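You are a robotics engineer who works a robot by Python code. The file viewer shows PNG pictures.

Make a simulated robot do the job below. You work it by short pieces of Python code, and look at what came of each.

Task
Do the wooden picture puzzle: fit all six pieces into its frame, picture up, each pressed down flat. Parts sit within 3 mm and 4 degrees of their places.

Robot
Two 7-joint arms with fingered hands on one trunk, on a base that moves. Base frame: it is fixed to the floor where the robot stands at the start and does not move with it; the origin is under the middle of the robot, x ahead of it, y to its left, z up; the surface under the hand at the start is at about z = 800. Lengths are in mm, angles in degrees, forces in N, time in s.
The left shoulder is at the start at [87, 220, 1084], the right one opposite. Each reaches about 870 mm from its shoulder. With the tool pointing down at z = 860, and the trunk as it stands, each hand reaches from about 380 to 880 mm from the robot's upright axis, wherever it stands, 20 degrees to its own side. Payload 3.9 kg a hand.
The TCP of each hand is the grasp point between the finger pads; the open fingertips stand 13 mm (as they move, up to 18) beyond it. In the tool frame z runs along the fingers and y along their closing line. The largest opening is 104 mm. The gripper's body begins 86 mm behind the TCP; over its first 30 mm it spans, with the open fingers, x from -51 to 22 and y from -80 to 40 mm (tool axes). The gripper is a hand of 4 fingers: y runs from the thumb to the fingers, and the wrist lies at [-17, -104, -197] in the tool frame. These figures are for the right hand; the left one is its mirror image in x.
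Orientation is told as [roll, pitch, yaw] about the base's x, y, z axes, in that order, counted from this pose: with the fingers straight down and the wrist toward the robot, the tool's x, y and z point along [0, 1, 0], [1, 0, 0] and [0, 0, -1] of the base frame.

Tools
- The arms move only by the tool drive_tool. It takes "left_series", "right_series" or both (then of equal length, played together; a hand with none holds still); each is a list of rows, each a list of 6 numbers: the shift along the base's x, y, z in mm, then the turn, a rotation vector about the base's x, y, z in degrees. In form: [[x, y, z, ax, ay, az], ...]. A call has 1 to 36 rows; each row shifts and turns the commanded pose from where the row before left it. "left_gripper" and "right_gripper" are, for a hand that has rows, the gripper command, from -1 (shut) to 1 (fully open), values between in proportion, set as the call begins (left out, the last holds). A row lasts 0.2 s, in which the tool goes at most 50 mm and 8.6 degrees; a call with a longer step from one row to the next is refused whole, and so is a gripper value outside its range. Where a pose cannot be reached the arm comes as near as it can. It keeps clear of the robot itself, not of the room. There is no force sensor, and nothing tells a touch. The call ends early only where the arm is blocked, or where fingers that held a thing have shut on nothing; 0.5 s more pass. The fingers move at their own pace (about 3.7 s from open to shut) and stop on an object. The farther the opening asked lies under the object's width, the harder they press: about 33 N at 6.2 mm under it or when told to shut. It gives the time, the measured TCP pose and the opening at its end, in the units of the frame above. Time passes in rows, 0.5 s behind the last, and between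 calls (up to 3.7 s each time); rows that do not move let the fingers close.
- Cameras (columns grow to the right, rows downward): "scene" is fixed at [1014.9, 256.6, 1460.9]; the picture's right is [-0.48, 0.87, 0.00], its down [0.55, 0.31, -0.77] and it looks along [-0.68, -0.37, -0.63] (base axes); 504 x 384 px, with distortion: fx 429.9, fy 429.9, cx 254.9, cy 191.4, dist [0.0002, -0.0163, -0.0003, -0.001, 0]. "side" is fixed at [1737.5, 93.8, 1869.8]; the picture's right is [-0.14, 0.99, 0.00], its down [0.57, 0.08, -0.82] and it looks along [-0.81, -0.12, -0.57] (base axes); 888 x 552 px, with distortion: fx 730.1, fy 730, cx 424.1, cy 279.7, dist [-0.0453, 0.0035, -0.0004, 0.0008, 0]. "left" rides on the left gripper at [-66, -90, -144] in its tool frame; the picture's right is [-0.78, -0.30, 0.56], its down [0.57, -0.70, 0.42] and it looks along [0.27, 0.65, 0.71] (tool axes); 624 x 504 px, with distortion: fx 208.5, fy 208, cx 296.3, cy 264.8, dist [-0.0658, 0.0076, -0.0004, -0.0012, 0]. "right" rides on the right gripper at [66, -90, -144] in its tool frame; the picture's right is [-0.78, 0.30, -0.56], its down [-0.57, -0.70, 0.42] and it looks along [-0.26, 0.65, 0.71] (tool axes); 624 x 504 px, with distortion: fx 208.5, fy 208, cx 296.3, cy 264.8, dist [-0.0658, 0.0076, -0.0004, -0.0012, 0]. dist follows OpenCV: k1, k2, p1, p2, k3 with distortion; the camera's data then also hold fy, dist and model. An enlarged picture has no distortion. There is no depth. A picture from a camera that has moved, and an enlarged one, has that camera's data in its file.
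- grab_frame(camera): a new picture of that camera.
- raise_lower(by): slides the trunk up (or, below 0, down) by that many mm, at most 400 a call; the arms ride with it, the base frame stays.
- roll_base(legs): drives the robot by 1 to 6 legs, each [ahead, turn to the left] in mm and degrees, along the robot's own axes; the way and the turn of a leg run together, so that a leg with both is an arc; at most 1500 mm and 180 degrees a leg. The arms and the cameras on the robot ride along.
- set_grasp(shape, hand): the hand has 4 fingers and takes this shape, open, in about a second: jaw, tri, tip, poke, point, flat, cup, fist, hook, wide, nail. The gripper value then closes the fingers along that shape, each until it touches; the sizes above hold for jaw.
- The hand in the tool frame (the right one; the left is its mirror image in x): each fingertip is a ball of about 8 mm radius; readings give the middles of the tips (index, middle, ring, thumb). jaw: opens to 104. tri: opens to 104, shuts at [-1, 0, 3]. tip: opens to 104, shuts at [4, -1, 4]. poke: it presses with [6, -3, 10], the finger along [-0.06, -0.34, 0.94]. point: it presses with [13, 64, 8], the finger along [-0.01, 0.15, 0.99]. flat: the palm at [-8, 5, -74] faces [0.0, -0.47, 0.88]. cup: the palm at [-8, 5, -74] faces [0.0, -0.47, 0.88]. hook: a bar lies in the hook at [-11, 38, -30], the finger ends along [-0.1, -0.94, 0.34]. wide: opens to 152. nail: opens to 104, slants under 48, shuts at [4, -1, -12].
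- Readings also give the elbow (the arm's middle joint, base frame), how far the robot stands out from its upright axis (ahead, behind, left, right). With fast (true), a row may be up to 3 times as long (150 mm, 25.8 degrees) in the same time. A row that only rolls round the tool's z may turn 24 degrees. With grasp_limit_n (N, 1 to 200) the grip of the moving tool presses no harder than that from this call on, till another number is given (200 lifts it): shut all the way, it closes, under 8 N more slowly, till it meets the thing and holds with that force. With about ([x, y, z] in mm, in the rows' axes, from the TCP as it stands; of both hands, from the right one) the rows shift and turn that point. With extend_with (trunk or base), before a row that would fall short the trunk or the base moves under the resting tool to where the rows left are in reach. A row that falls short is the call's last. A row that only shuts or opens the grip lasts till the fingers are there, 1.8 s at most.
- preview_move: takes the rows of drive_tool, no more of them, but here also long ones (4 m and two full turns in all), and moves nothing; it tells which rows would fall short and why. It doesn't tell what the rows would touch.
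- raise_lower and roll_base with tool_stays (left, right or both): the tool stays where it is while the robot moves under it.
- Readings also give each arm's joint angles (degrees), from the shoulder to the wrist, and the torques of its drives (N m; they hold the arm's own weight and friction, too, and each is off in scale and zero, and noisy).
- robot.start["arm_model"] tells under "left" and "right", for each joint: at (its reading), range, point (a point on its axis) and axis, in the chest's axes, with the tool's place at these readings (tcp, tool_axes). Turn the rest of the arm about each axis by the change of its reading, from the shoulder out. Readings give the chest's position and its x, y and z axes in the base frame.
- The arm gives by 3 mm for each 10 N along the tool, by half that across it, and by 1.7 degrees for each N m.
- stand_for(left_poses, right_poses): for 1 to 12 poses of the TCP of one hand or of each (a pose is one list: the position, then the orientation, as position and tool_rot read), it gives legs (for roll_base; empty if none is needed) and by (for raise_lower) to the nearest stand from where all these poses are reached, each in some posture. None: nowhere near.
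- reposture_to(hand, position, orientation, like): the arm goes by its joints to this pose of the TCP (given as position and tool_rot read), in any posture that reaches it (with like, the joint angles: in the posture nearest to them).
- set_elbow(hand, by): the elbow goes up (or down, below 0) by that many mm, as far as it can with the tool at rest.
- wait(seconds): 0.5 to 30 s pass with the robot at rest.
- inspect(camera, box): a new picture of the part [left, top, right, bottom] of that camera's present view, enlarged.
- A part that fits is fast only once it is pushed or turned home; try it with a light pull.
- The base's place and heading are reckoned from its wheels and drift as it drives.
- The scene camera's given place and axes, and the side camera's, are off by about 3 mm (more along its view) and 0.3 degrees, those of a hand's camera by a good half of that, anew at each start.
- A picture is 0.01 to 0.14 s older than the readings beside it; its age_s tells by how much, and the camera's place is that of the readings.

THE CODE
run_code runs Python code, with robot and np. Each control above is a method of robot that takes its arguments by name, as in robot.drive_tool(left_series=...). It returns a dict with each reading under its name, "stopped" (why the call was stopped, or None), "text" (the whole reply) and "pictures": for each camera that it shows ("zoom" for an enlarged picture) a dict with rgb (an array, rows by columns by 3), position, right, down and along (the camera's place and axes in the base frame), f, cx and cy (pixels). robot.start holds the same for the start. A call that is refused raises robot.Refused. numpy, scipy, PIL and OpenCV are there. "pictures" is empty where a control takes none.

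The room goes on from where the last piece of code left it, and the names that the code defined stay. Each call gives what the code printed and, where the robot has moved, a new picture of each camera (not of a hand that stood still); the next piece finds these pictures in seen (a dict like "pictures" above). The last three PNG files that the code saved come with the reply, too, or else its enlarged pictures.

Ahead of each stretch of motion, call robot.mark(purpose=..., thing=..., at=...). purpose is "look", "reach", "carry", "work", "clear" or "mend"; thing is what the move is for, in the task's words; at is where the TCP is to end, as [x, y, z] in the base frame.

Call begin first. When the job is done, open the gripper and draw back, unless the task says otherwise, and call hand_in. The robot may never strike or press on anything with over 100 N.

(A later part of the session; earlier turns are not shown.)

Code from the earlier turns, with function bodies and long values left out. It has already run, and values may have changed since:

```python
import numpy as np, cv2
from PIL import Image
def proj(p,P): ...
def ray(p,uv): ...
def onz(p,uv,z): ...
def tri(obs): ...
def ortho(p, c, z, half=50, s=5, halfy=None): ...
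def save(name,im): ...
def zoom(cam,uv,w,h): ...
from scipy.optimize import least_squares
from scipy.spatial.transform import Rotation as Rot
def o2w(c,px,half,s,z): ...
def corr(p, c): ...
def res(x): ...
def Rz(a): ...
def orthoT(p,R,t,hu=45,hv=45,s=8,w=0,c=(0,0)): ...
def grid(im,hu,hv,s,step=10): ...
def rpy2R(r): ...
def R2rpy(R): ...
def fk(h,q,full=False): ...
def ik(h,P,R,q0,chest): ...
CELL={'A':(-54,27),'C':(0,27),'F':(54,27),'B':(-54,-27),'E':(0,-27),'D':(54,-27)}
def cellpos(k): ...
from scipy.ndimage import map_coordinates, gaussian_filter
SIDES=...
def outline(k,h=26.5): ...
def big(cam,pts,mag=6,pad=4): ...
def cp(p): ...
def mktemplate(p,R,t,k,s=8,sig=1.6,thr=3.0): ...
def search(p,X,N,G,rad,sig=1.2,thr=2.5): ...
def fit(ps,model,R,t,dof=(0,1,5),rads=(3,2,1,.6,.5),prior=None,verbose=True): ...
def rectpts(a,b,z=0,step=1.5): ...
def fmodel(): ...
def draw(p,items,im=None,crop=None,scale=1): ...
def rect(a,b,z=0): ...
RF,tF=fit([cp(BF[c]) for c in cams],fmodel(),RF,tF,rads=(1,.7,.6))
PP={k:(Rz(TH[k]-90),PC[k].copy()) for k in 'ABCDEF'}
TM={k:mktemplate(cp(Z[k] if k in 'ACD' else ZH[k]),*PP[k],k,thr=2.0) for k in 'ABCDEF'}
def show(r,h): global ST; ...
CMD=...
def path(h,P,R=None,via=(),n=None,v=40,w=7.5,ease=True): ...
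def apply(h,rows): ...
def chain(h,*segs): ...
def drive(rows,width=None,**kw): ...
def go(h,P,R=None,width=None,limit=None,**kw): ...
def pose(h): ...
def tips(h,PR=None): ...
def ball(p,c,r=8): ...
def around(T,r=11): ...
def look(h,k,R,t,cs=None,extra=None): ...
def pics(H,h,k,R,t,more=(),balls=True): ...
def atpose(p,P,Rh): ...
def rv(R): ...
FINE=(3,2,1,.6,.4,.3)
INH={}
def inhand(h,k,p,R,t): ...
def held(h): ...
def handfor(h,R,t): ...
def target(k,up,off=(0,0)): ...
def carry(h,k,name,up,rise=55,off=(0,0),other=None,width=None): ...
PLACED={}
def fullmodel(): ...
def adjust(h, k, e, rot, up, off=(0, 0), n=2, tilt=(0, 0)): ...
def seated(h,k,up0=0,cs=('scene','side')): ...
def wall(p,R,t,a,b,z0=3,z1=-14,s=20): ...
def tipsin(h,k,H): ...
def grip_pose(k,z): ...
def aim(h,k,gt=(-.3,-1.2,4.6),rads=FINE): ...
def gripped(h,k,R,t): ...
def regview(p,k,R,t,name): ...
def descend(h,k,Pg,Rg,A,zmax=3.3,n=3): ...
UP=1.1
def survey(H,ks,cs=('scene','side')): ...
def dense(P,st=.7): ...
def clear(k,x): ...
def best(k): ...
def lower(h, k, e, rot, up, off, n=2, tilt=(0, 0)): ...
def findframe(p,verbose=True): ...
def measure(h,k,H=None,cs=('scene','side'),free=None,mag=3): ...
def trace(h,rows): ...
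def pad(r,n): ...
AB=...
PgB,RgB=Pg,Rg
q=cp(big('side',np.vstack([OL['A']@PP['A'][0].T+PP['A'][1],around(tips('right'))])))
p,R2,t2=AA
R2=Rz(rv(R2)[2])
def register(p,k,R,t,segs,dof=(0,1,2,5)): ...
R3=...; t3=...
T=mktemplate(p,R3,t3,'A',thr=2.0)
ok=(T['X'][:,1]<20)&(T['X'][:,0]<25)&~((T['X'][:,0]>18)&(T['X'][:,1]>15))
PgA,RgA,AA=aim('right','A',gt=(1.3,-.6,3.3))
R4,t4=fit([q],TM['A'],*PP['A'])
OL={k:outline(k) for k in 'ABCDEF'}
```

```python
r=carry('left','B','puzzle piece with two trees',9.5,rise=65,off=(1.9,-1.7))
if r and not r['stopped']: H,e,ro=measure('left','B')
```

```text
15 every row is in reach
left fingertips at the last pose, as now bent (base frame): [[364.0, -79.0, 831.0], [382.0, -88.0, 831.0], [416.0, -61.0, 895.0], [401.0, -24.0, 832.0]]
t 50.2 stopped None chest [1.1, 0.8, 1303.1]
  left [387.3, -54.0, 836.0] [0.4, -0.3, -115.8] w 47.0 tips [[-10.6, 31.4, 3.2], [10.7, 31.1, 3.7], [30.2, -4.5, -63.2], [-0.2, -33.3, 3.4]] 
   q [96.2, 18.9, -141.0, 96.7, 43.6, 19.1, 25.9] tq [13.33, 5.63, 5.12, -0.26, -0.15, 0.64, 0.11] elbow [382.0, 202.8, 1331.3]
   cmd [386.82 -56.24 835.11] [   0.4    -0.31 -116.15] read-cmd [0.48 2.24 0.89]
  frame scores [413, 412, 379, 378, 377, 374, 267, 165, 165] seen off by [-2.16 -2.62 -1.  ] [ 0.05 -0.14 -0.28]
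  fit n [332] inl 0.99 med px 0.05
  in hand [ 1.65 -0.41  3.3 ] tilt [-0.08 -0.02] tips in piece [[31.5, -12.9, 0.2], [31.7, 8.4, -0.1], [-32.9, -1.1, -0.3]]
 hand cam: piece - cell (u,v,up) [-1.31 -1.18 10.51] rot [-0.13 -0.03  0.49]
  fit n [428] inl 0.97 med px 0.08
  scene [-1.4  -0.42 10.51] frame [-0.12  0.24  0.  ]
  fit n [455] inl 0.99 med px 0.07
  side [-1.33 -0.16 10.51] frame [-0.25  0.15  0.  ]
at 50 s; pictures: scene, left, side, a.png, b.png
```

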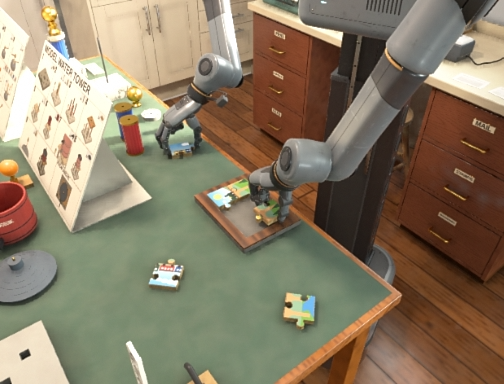

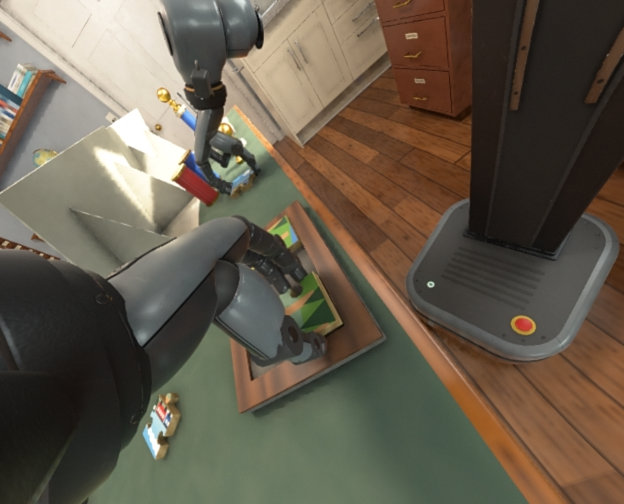

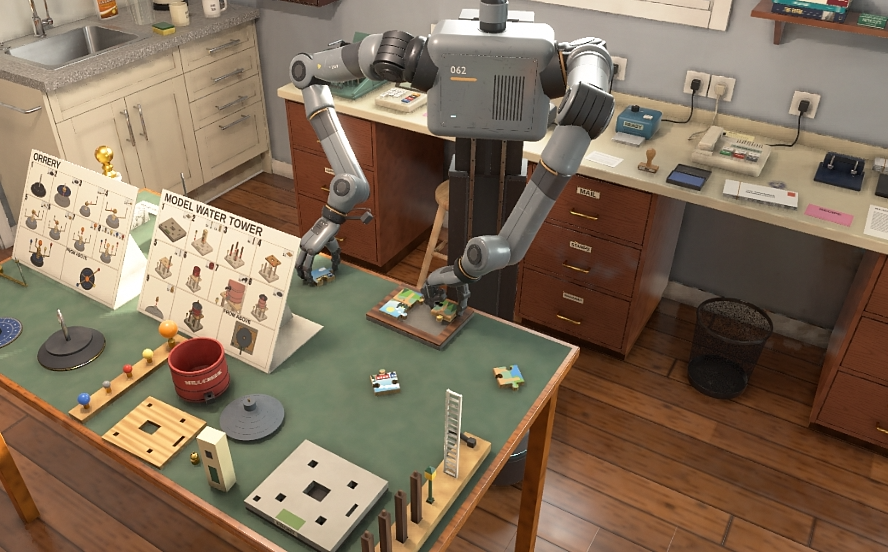

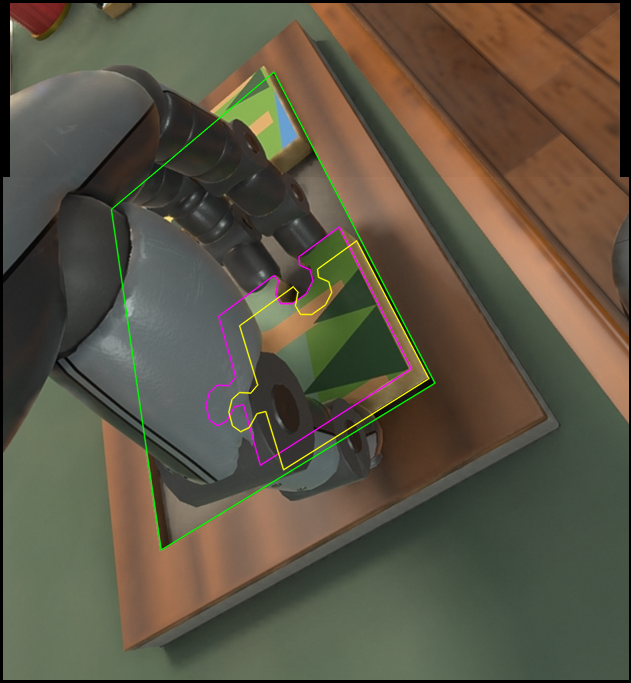

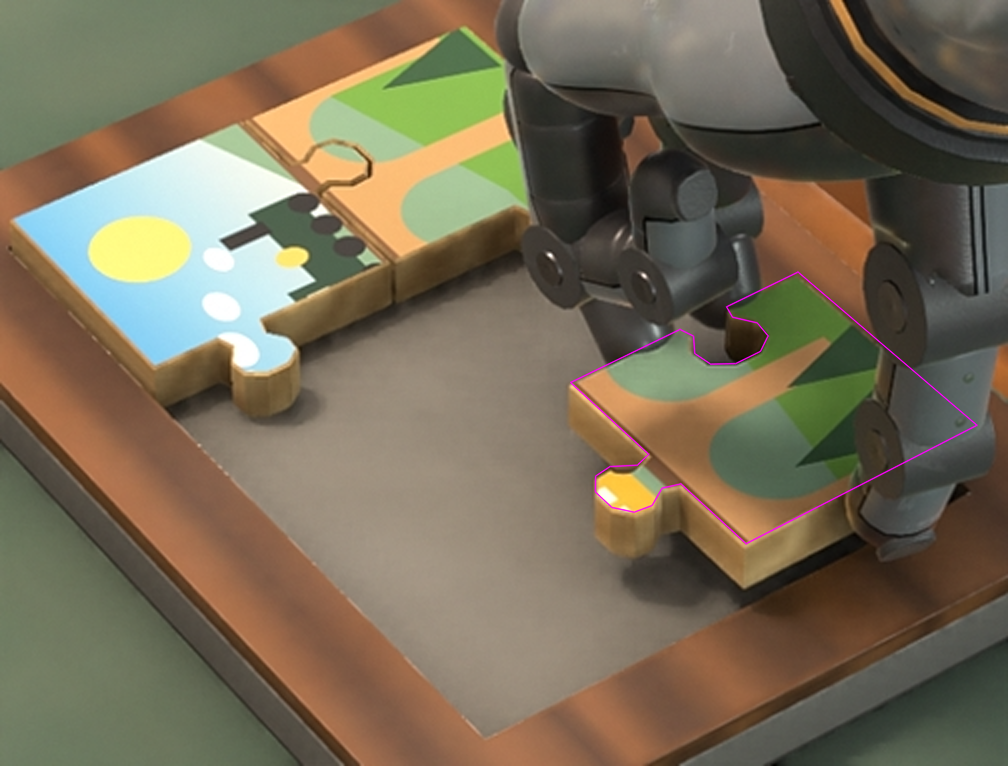

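```python
r=lower('left','B',np.array([-1.0,-.85,10.0]),[0,0,.45],4.9,(.7,.2),n=1)
H,e,ro=measure('left','B')
```

```text
t 51.0 stopped None chest [1.4, 0.6, 1303.2]
  left [385.5, -57.6, 830.6] [0.4, -0.4, -116.3] w 47.0 tips [[-10.6, 31.4, 3.2], [10.7, 31.1, 3.7], [30.2, -4.5, -63.2], [-0.2, -33.3, 3.4]] 
   q [95.5, 18.0, -141.2, 95.4, 43.4, 19.5, 25.9] tq [13.27, 5.61, 4.58, -0.01, -0.26, 0.63, 0.07] elbow [380.9, 202.1, 1328.2]
   cmd [387.05 -58.21 830.01] [   0.4    -0.31 -116.6 ] read-cmd [-1.55  0.61  0.59]
  frame scores [391, 389, 364, 363, 363, 363, 203, 162, 153] seen off by [-1.73 -2.74 -0.6 ] [ 0.16 -0.09 -0.24]
  fit n [334] inl 0.99 med px 0.04
  in hand [ 1.68 -0.36  3.36] tilt [-0.02 -0.07] tips in piece [[31.5, -12.9, 0.2], [31.6, 8.4, -0.1], [-33.0, -1.2, -0.2]]
 hand cam: piece - cell (u,v,up) [ 0.48 -0.53  4.83] rot [-0.08 -0.17 -0.01]
  fit n [427] inl 0.98 med px 0.05
  scene [0.67 0.17 4.83] frame [-0.1   0.24  0.  ]
  fit n [454] inl 0.99 med px 0.06
  side [0.68 0.34 4.83] frame [-0.25  0.16  0.  ]
at 51 s; pictures: scene, left, side, a.png, b.png
```

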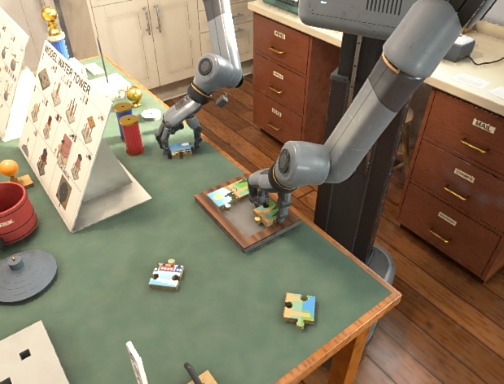

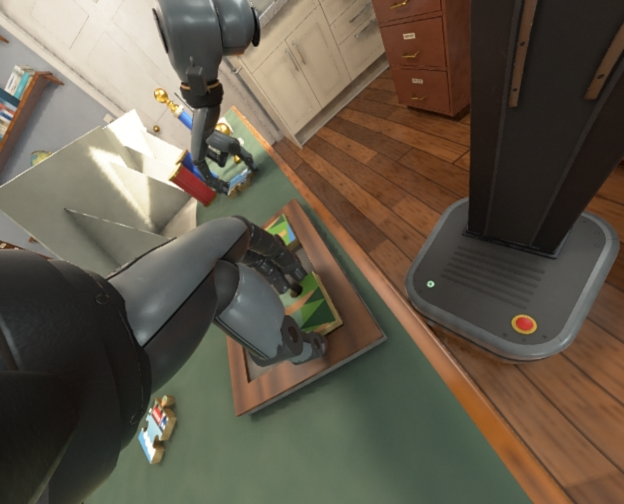

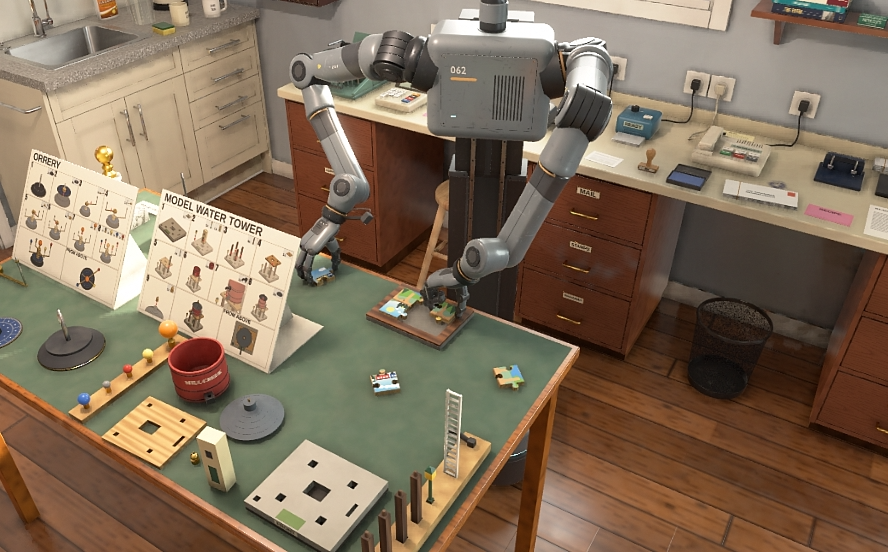

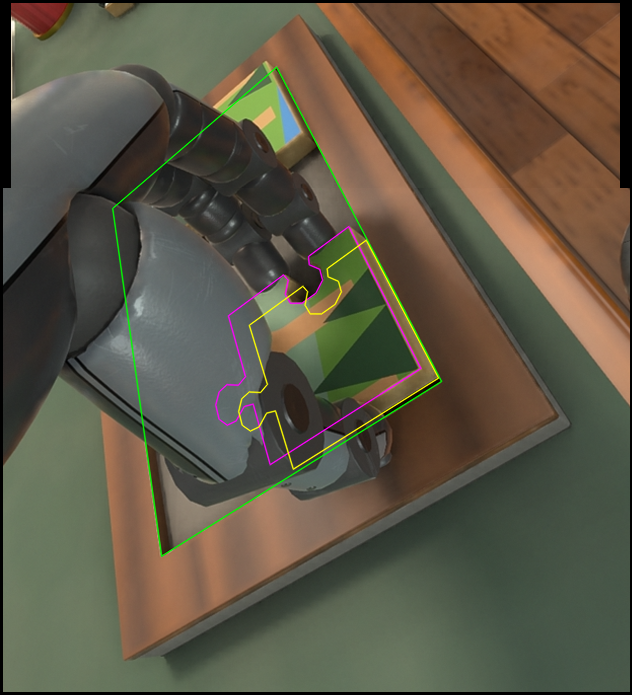

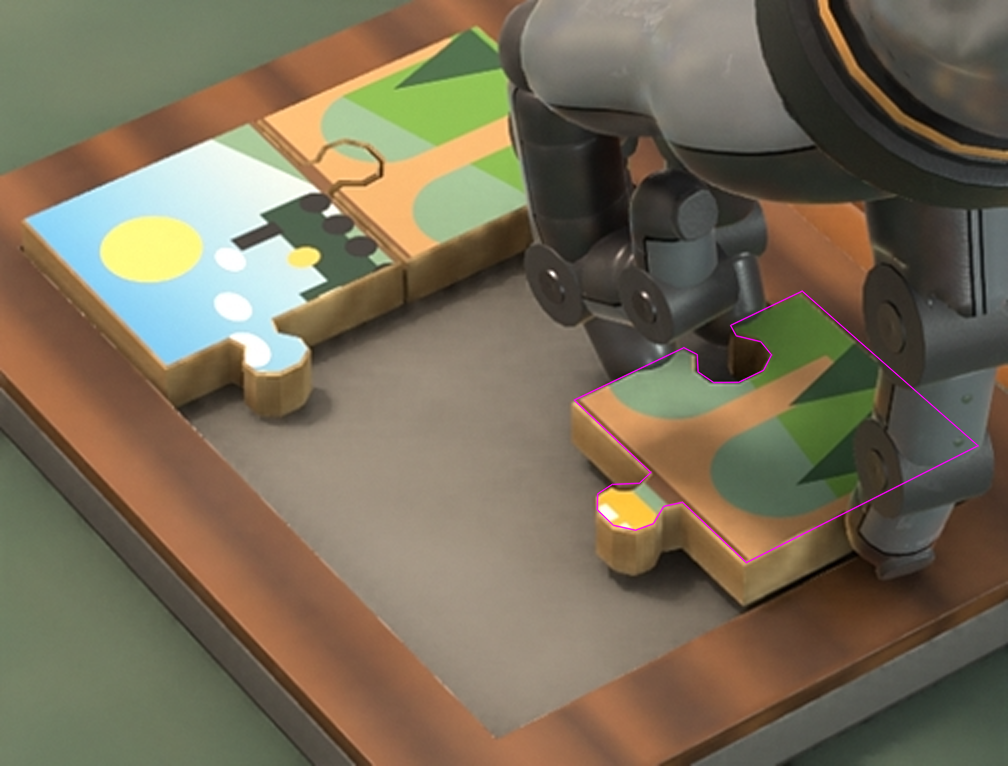

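```python
robot.mark(purpose='clear',thing='puzzle piece with two trees',at=(CMD['left'][0]+[0,0,20]).round(1).tolist())
r=drive({'left':np.zeros((1,6))},{'left':62})
H,e,ro=measure('left','B',free=1.1);survey(H,'FDB')
```

```text
t 52.3 stopped None chest [1.3, 0.5, 1303.1]
  left [385.5, -57.7, 830.5] [0.4, -0.4, -116.3] w 63.7 tips [[-10.4, 39.9, 3.8], [11.6, 38.7, 3.9], [29.7, -6.7, -55.1], [-0.1, -39.6, 3.1]] 
   q [95.5, 18.0, -141.2, 95.4, 43.4, 19.5, 25.9] tq [13.51, 5.73, 4.6, -0.41, -0.18, 0.73, 0.11] elbow [380.9, 202.1, 1328.2]
   cmd [387.05 -58.21 830.01] [   0.4    -0.31 -116.6 ] read-cmd [-1.55  0.51  0.49]
  frame scores [410, 410, 390, 389, 388, 388, 226, 218, 195] seen off by [-1.69 -2.84 -0.61] [-0.01 -0.17 -0.24]
  fit n [356] inl 0.99 med px 0.04
  tips in piece [[39.7, -12.7, 2.8], [39.0, 9.3, 2.9], [-39.5, -0.6, 2.8]]
 hand cam: piece - cell (u,v,up) [ 0.69 -0.85  2.1 ] rot [-0.1   0.23  0.02]
  fit n [449] inl 0.98 med px 0.09
  scene [0.58 0.07 2.1 ] frame [-0.09  0.26  0.  ]
  fit n [480] inl 1.00 med px 0.09
  side [0.67 0.42 2.1 ] frame [-0.25  0.16  0.  ]
  fit n [510] inl 0.98 med px 0.09
  fit n [513] inl 0.97 med px 0.08
F [[0.81, 0.11, -0.06], [0.75, 0.08, -0.08]]
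  fit n [358] inl 0.96 med px 0.06
  fit n [466] inl 0.98 med px 0.06
D [[0.31, 0.31, 0.38], [0.24, 0.33, 0.43]]
  fit n [448] inl 0.99 med px 0.08
  fit n [480] inl 1.00 med px 0.11
B [[1.44, -0.6, -0.15], [1.35, -0.69, -0.15]]
at 52 s; pictures: scene, left, side, a.png, b.png
```

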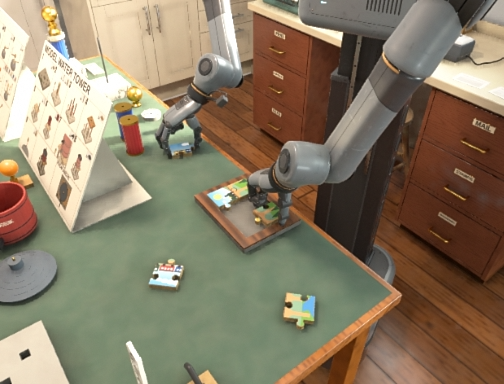

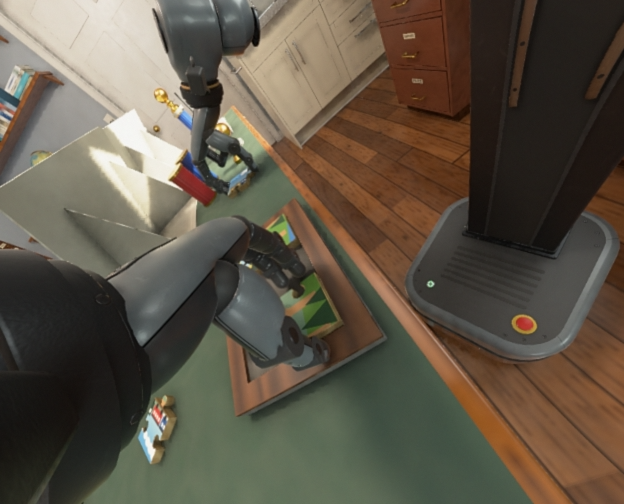

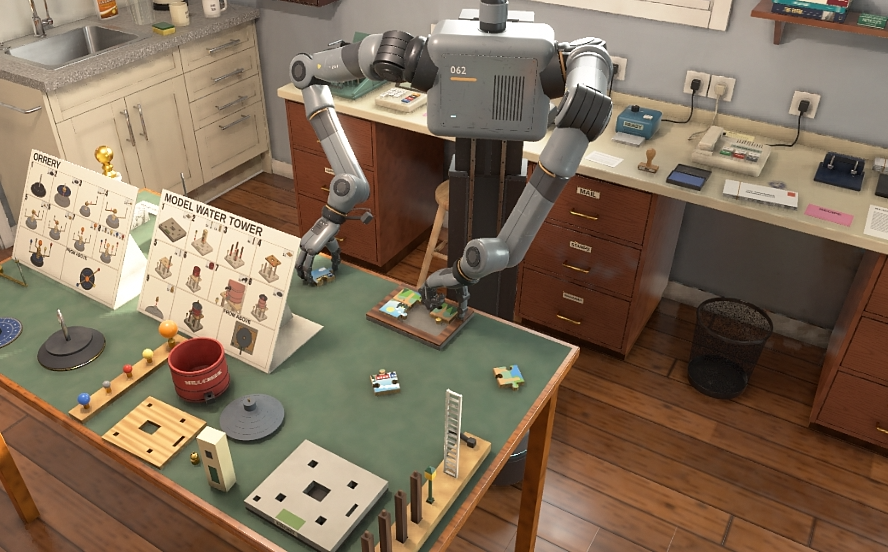

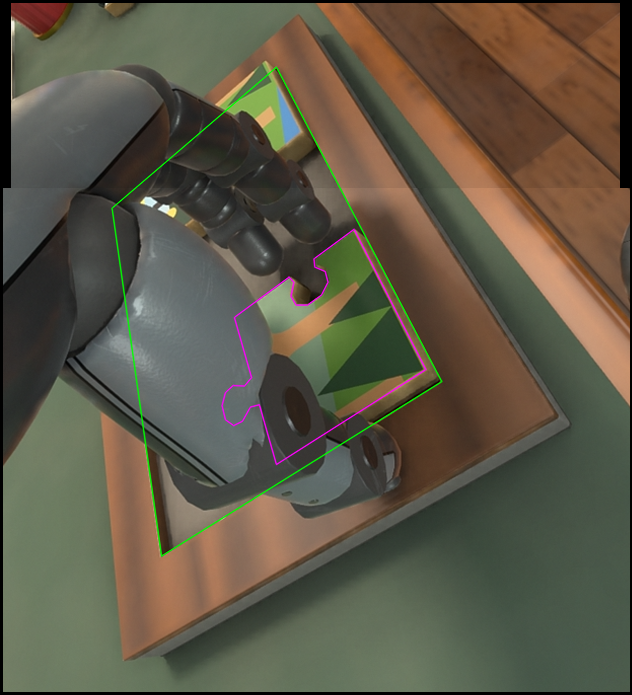

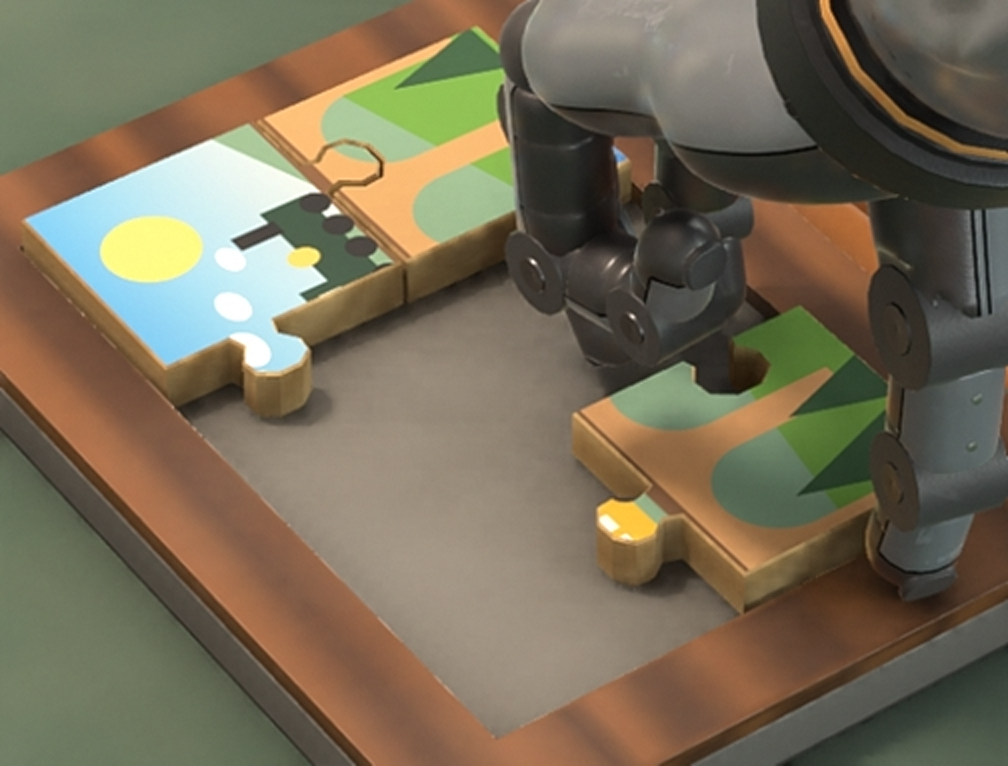

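```python
Ps=CMD['left'][0];P=Ps+RF@[-7.8,.7,.3]
robot.mark(purpose='work',thing='puzzle piece with two trees',at=P.round(1).tolist())
r=drive({'left':chain('left',dict(P=Ps+RF@[-6.2,0,.3],n=1),dict(P=P,n=1))})
H,e,ro=measure('left','B',free=1.1);survey(H,'B')
```

```text
t 53.0 stopped None chest [1.3, 0.7, 1303.1]
  left [389.8, -50.5, 830.3] [0.4, -0.4, -116.3] w 63.9 tips [[-10.4, 39.9, 3.8], [11.6, 38.7, 3.9], [29.5, -6.5, -53.5], [-0.1, -39.6, 3.1]] 
   q [95.7, 18.5, -141.9, 95.2, 43.1, 20.5, 25.9] tq [13.35, 4.79, 3.99, -0.82, -0.14, 0.71, 0.15] elbow [382.6, 201.9, 1326.9]
   cmd [391.   -51.45 830.31] [   0.4    -0.31 -116.6 ] read-cmd [-1.2   0.95 -0.01]
  frame scores [377, 375, 359, 356, 354, 352, 214, 179, 167] seen off by [-1.93 -1.73 -1.26] [ 0.08 -0.17 -0.25]
  fit n [380] inl 0.99 med px 0.04
  tips in piece [[33.3, -11.4, 3.8], [32.5, 10.7, 3.8], [-46.0, 0.2, 3.6]]
 hand cam: piece - cell (u,v,up) [ 0.24 -0.63  2.03] rot [-0.18  0.23 -0.3 ]
  fit n [459] inl 1.00 med px 0.10
  scene [0.15 0.23 2.03] frame [-0.09  0.26  0.  ]
  fit n [487] inl 0.99 med px 0.11
  side [0.21 0.55 2.03] frame [-0.25  0.15  0.  ]
  fit n [459] inl 1.00 med px 0.08
  fit n [487] inl 0.99 med px 0.10
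B [[0.95, -0.39, -0.48], [0.85, -0.49, -0.47]]
at 53 s; pictures: scene, left, side, a.png, b.png
```

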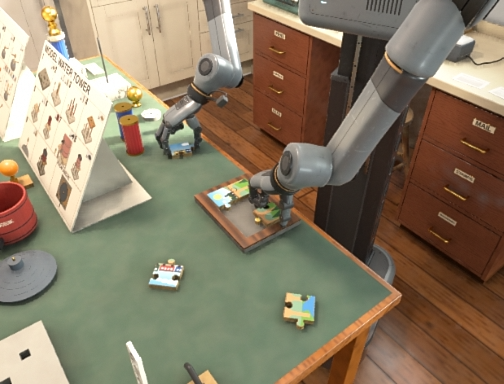

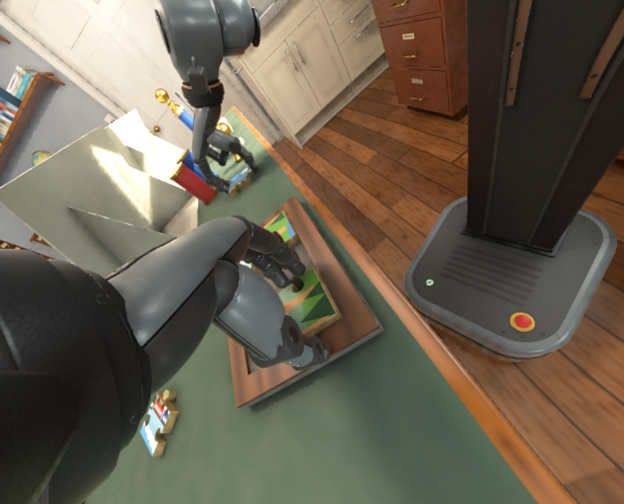

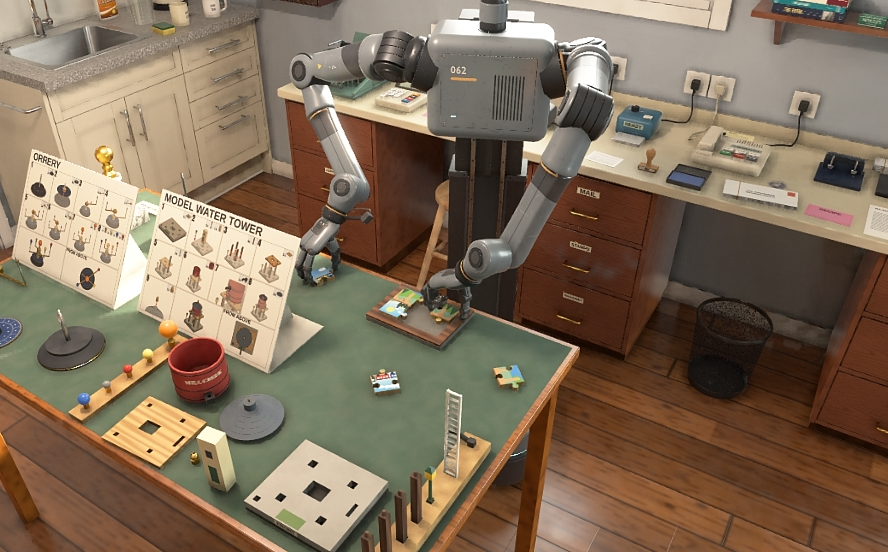

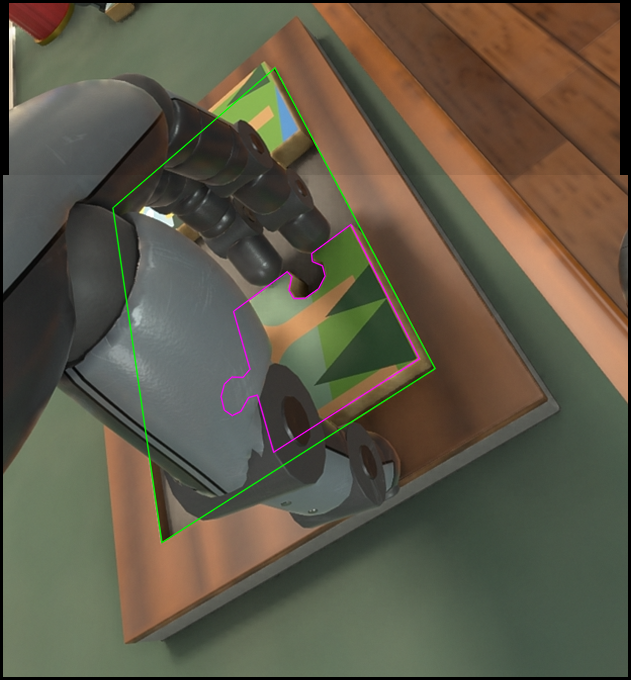

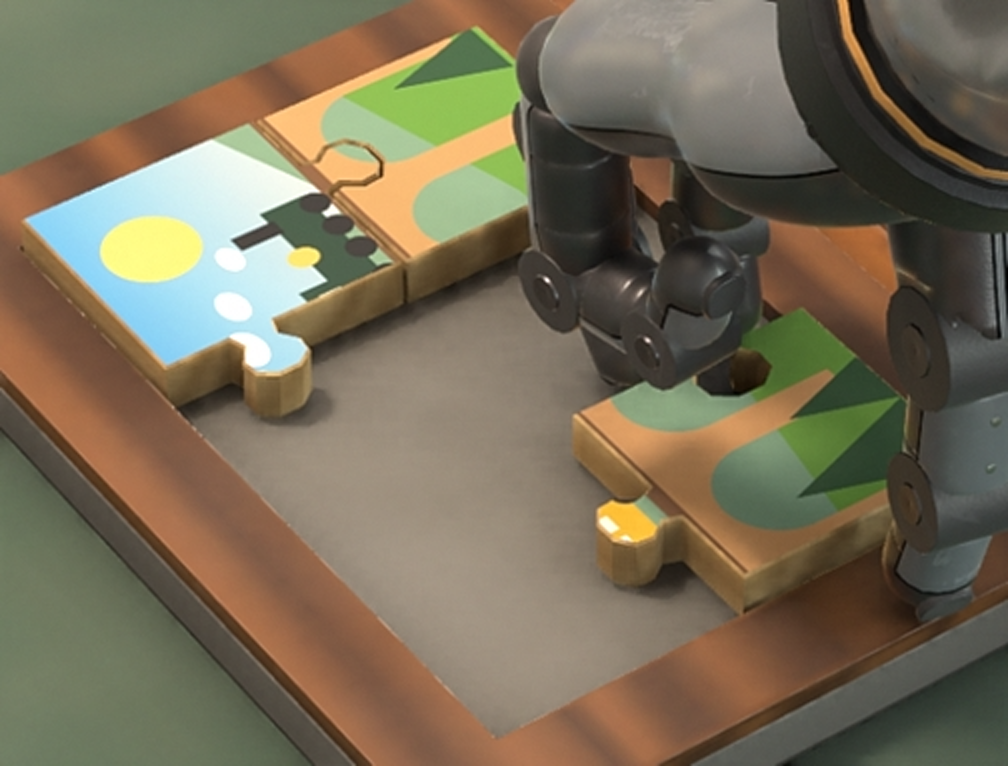

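```python
r=go('left',CMD['left'][0]+RF@[-.9,.4,-.3],n=1)
def fixedpics(cs=('scene','side')): return {c:big(c,rect(80,54)@RF.T+tF+[0,0,4],pad=0) for c in cs}
H=fixedpics();survey(H,'B')
```

```text
t 53.5 stopped None chest [1.3, 0.5, 1303.1]
  left [390.5, -50.9, 829.3] [0.4, -0.4, -116.3] w 63.3 tips [[-10.4, 39.9, 3.8], [11.6, 38.7, 3.9], [29.5, -6.5, -53.5], [-0.1, -39.6, 3.1]] 
   q [95.5, 18.3, -142.0, 94.9, 43.1, 20.7, 25.9] tq [13.34, 5.06, 4.38, -0.68, -0.15, 0.71, 0.15] elbow [383.1, 202.0, 1326.5]
   cmd [391.74 -50.8  830.01] [   0.4    -0.31 -116.6 ] read-cmd [-1.24 -0.1  -0.71]
  fit n [458] inl 1.00 med px 0.04
  fit n [487] inl 1.00 med px 0.06
B [[0.24, -0.17, -0.75], [0.16, -0.27, -0.8]]
at 54 s; pictures: scene, side, 301_zoom.png, 303_zoom.png
```

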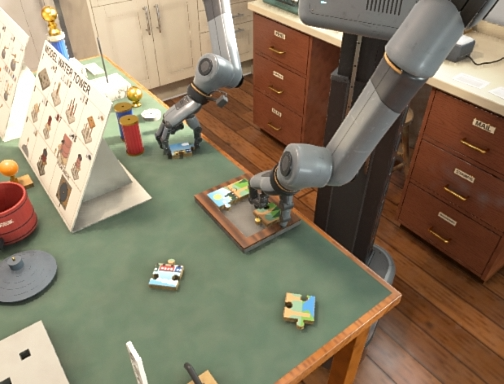

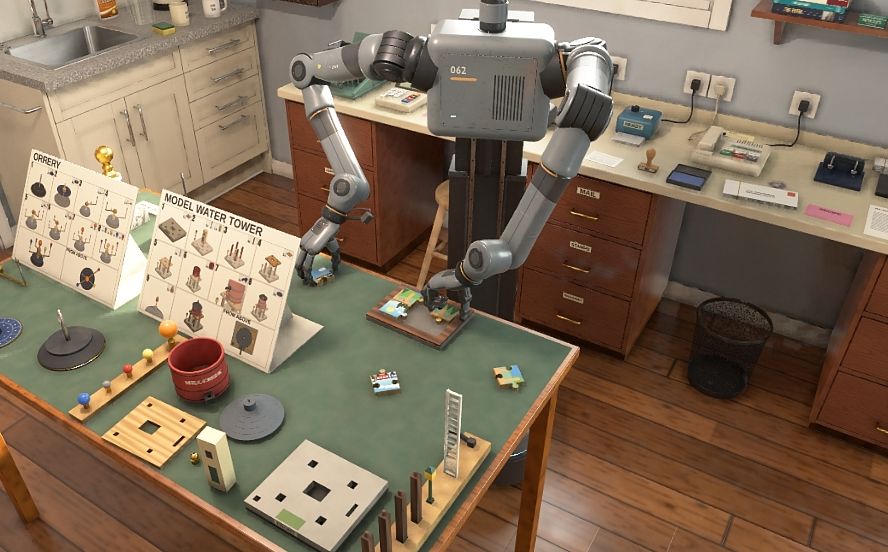

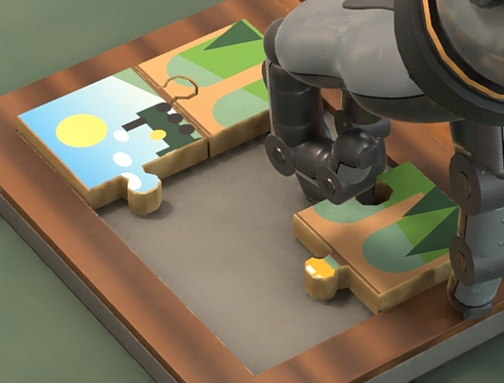

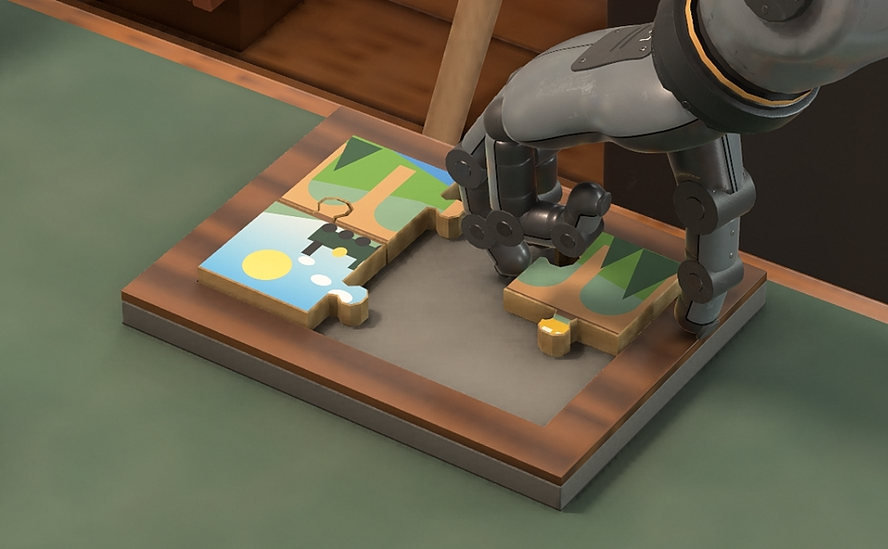

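```python
PE,RE=grip_pose('E',834);Ps=CMD['left'][0]
rowsL=chain('left',dict(P=Ps+RF@[3,0,7],n=1),dict(P=Ps+RF@[3,0,22],n=1),dict(P=PE,R=RE,via=[Ps+[10,10,45],PE+[0,0,25]],v=36))
print(robot.preview_move(left_series=rowsL.tolist())['text'])
r=carry('right','A','puzzle piece with the yellow carriage',17,rise=60,other={'left':rowsL},width={'left':66})
if r and not r['stopped']:
    H,e,ro=measure('right','A');survey(H,'B');xb=best('A')
```

```text
every row is in reach
left fingertips at the last pose, as now bent (base frame): [[577.0, 63.0, 830.0], [597.0, 70.0, 830.0], [598.0, 120.0, 888.0], [559.0, 140.0, 831.0]]
18 every row is in reach
right fingertips at the last pose, as now bent (base frame): [[451.0, -46.0, 840.0], [470.0, -55.0, 840.0], [468.0, -103.0, 907.0], [426.0, -122.0, 841.0]]
t 57.6 stopped None chest [0.1, -0.9, 1307.2]
  right [443.2, -87.6, 844.0] [0.0, 0.6, 64.5] w 62.4 tips [[10.1, 38.6, 3.9], [-10.6, 39.0, 3.5], [-29.5, -5.0, -63.1], [0.6, -39.4, 2.9]] 
   q [39.5, 61.1, -81.9, 114.9, 43.5, -28.0, 11.8] tq [11.77, 5.05, 7.58, 3.88, -0.68, 0.8, 0.04] elbow [232.7, -444.4, 1197.7]
  left [573.6, 103.5, 833.7] [-0.1, 0.1, -69.6] w 67.3 tips [[-10.7, 40.5, 3.6], [11.8, 40.4, 3.9], [29.5, -6.5, -53.5], [-0.2, -40.8, 2.8]] 
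   q [84.9, 38.5, -138.0, 81.1, 49.2, 16.9, 41.5] tq [15.78, 5.15, 4.82, -2.0, -0.12, 0.71, 0.15] elbow [363.0, 314.5, 1306.0]
   cmd [442.36 -86.16 843.11] [-0.37  0.31 64.44] read-cmd [ 0.84 -1.44  0.89]
   cmd [573.47 101.33 834.  ] [  0.     0.   -69.75] read-cmd [ 0.13  2.17 -0.3 ]
  frame scores [315, 312, 311, 261, 250, 236, 130, 83, 60] seen off by [-2.35  0.72 -1.3 ] [ 0.36 -0.34  0.01]
  fit n [423] inl 0.99 med px 0.10
  in hand [5.7  5.64 4.03] tilt [-0.31 -0.17] tips in piece [[-33.0, -4.2, -0.3], [-33.3, 16.5, 0.3], [45.1, 4.8, 1.7]]
 hand cam: piece - cell (u,v,up) [-0.45  2.41 17.54] rot [-0.32 -0.15 -0.13]
  fit n [126] inl 0.83 med px 0.15
  scene [ 0.47  2.31 17.54] frame [-0.12  0.21  0.  ]
  fit n [236] inl 0.93 med px 0.18
  side [ 0.51  1.95 17.54] frame [-0.24  0.16  0.  ]
  fit n [338] inl 0.98 med px 0.04
  fit n [149] inl 0.66 med px 0.40
B [[0.16, -0.14, -0.9], [0.51, 1.32, -0.91]]
best [ 1.1  0.2 -0.8] {'wall': np.float64(0.5125853347660865), 'B': 0.5316396001844207}
at 58 s; pictures: scene, right, left, side, a.png, b.png
```

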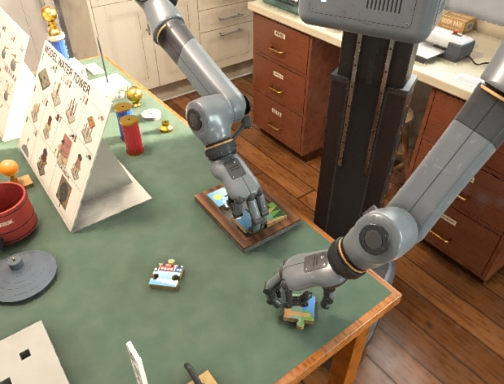

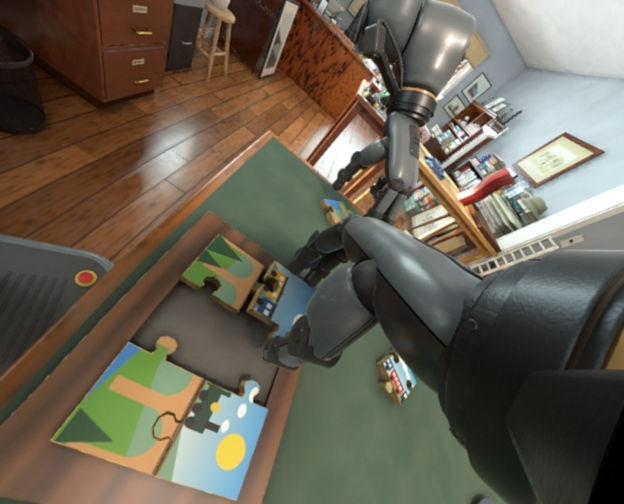

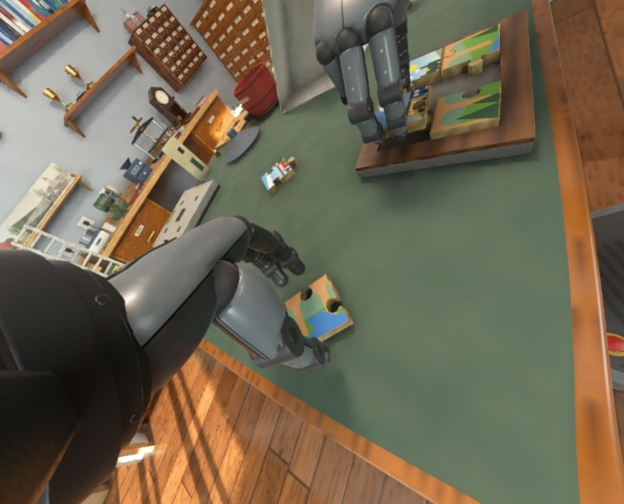

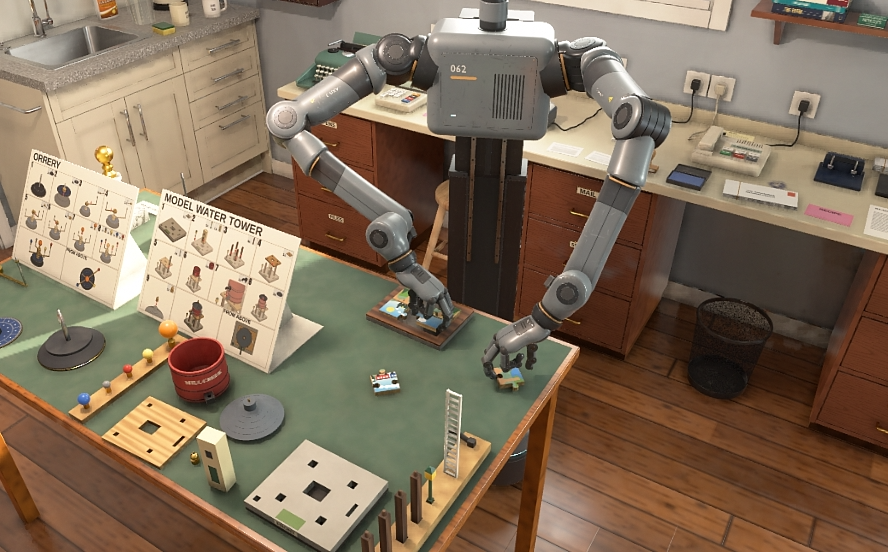

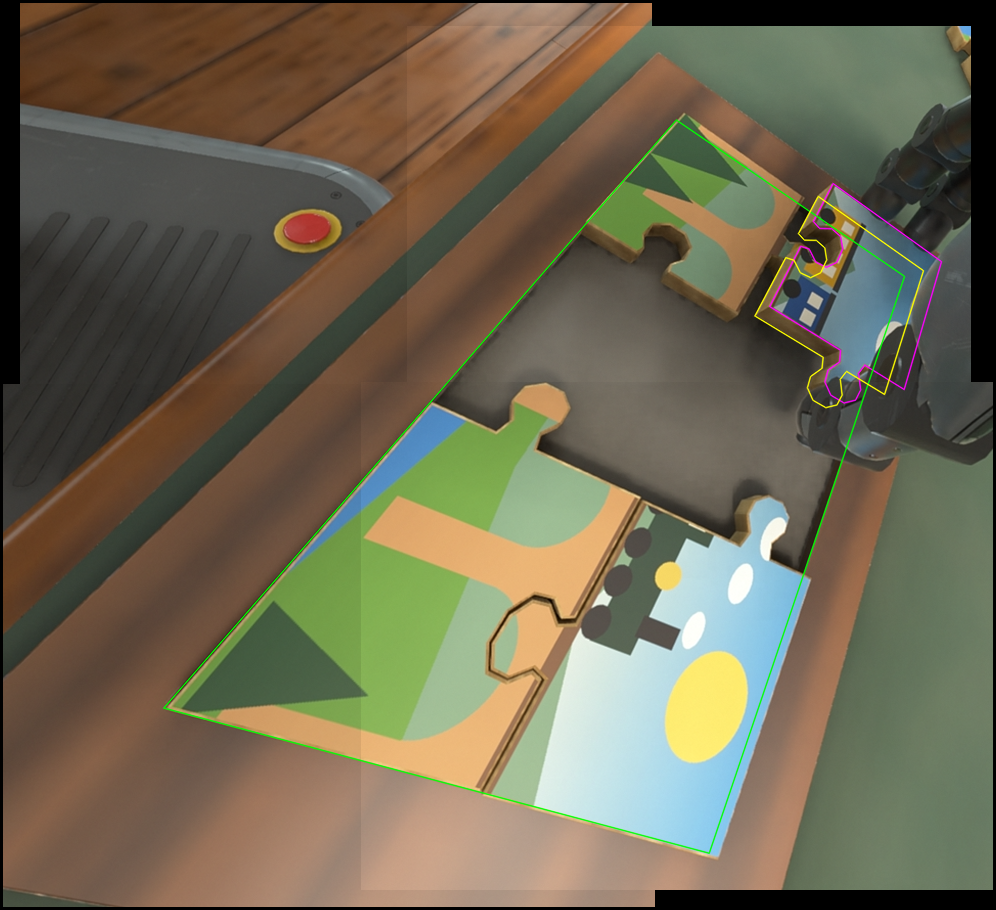

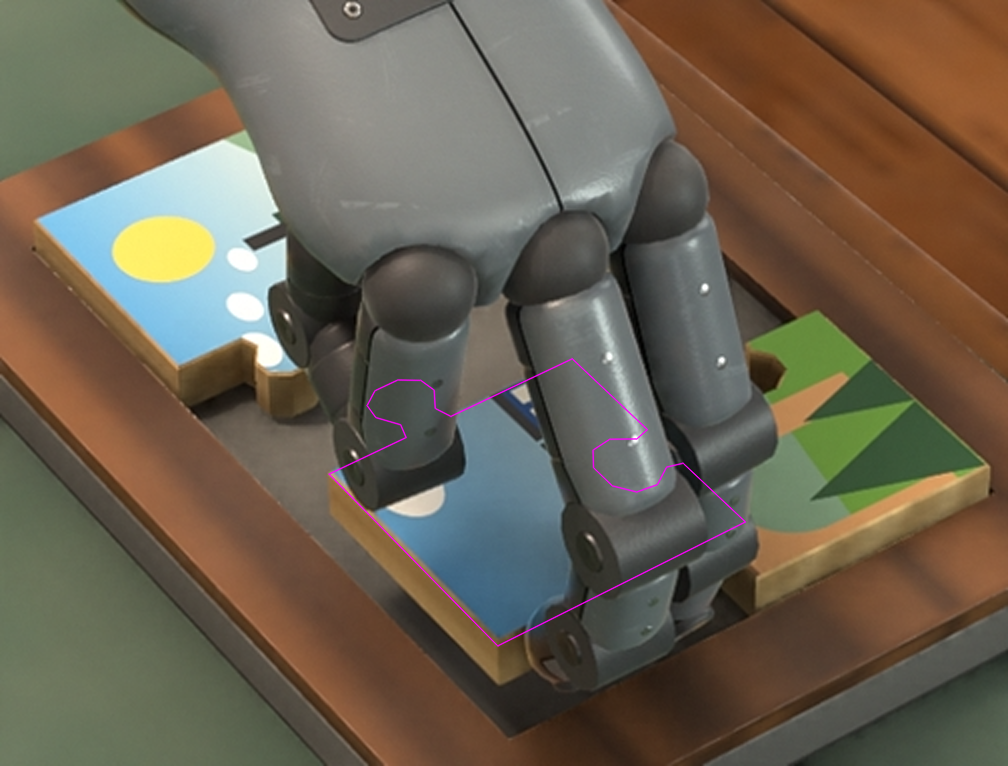

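```python
PLACED['B']=(Rz(-.82),np.r_[np.add(CELL['B'],(.18,-.2)),6+UP])
def refmodel(ex=''):
    ks=[k for k in PLACED if k not in ex]
    return {'X':np.vstack([TM[k]['X']@PLACED[k][0].T+PLACED[k][1] for k in ks]),'N':np.vstack([TM[k]['N']@PLACED[k][0].T for k in ks]),'G':np.vstack([TM[k]['G'] for k in ks])}
def rebase(p,Rf,tf):
    q=dict(p);D=RF@Rf.T;q['position']=tF+D@(p['position']-tf)
    for a in ('right','down','along'): q[a]=D@p[a]
    q['loc']=1;return q
def locate(H,ex=''):
    L={};m=refmodel(ex)
    for c,p in H.items():
        if c in CMD:
            p=atpose(p,*CMD[c]);Rf,tf=fit([p],m,RF,tF,dof=(0,1,5),rads=(5,4,3),verbose=False);Rf,tf=fit([p],m,Rf,tf,dof=range(6),rads=(2,1,.6,.4));print('  ',c,'puzzle seen off by',tf-tF,rv(Rf@RF.T))
        else:
            p=cp(p);Rf,tf=fit([p],fmodel(),RF,tF,dof=(0,1),rads=(.9,.7),verbose=False)
        L[c]=(rebase(p,Rf,tf),Rf,tf)
    return L
def rel(k,R,t): return RF.T@(t-tF)-np.r_[CELL[k],6],rv(RF.T@R)
def measure2(h,k,H=None,free=None,cs=('scene','side')):
    R,t=held(h) if free is None else target(k,free)
    if H is None:
        H={h:big(h,np.vstack([rect(84,57,7)@RF.T+tF,OL[k]@R.T+t]),mag=3)}
        for c in cs:H[c]=big(c,np.vstack([OL[k]@R.T+t,rect(75,50,4)@RF.T+tF]),pad=0)
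    L=locate(H,k);p,Rf,tf=L[h]
    if free is None: R2,t2=inhand(h,k,H[h],R,t);R,t=RF@Rf.T@R2,tF+RF@Rf.T@(t2-tf)
    else: R,t=fit([p],TM[k],R,t,dof=range(6),rads=(4,)+FINE)
    print(' hand cam only',*rel(k,R,t))
    for j in PLACED:
        if j!=k:
            try: print('   ',j,*rel(j,*fit([p],TM[j],RF@PLACED[j][0],tF+RF@PLACED[j][1],rads=(1,.6,.4),verbose=False)),'was',PLACED[j][1][:2]-CELL[j],round(rv(PLACED[j][0])[2],2))
            except Exception: pass
    for c in L:
        if c!=h:
            try: print(' ',c,rel(k,*fit([L[c][0]],TM[k],R,t,dof=(0,1),rads=(2,1.5,1,.6)))[0])
            except Exception as ex: print(c,'not seen')
    save('a.png',draw(p,([(OL[k]@R.T+t,(255,0,255)),((OL[k]-[0,0,11.5])@R.T+t,(255,255,0))] if free is None else [])))
    save('b.png',draw(L[cs[0]][0],[(OL[k]@R.T+t,(255,0,255))] if free is None else [],scale=2))
    e,ro=rel(k,R,t)
    if free is not None: PLACED[k]=(RF.T@R,RF.T@(t-tF))
    return H,L,e,ro
H['left']=big('left',rect(84,57,7)@RF.T+tF,mag=4)
H,L,e,ro=measure2('right','A',H);xb=best('A')
for j in 'BDF': print(j,*rel(j,*fit([L[c][0] for c in ('right','left','scene')],TM[j],RF@PLACED[j][0],tF+RF@PLACED[j][1],dof=range(6),rads=(1,.6,.4))))
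```

```text
fit n [1466] inl 1.00 med px 0.09
   right puzzle seen off by [-1.94  1.66 -1.29] [-0.03 -0.26 -0.01]
  fit n [1343] inl 0.99 med px 0.08
   left puzzle seen off by [-2.02 -2.65  0.49] [ 0.1  -0.02 -0.17]
  fit n [423] inl 0.99 med px 0.10
  in hand [5.7  5.63 4.02] tilt [-0.3  -0.16] tips in piece [[-33.0, -4.2, -0.3], [-33.3, 16.5, 0.3], [45.0, 4.9, 1.7]]
 hand cam only [ 0.73  2.45 17.85] [-0.41  0.22 -0.12]
    F [0.76 0.11 1.1 ] [ 0.    0.   -0.12] was [0.78 0.1 ] -0.07
    D [0.29 0.3  1.1 ] [0.   0.   0.31] was [0.28 0.32] 0.4
    B [ 0.18 -0.19  1.1 ] [ 0.    0.   -0.83] was [ 0.18 -0.2 ] -0.82
  fit n [128] inl 0.85 med px 0.12
  scene [ 0.29  2.44 17.85]
  fit n [238] inl 0.92 med px 0.14
  side [ 0.27  2.35 17.85]
  fit n [369] inl 0.96 med px 0.13
  left [ 0.18  2.33 17.85]
best [ 0.9 -0.6 -0.8] {'wall': np.float64(1.3125853347660907), 'B': 0.5388957157743935}
  fit n [484, 479, 340] inl 0.99 med px 0.05
B [ 0.18 -0.19  1.1 ] [ 0.04  0.01 -0.86]
  fit n [469, 469, 11] inl 0.98 med px 0.09
D [0.3  0.3  1.09] [-0.04  0.01  0.3 ]
  fit n [514, 397, 298] inl 0.97 med px 0.08
F [0.76 0.11 1.09] [-0.03 -0.01 -0.11]
at 58 s; pictures: a.png, b.png
```

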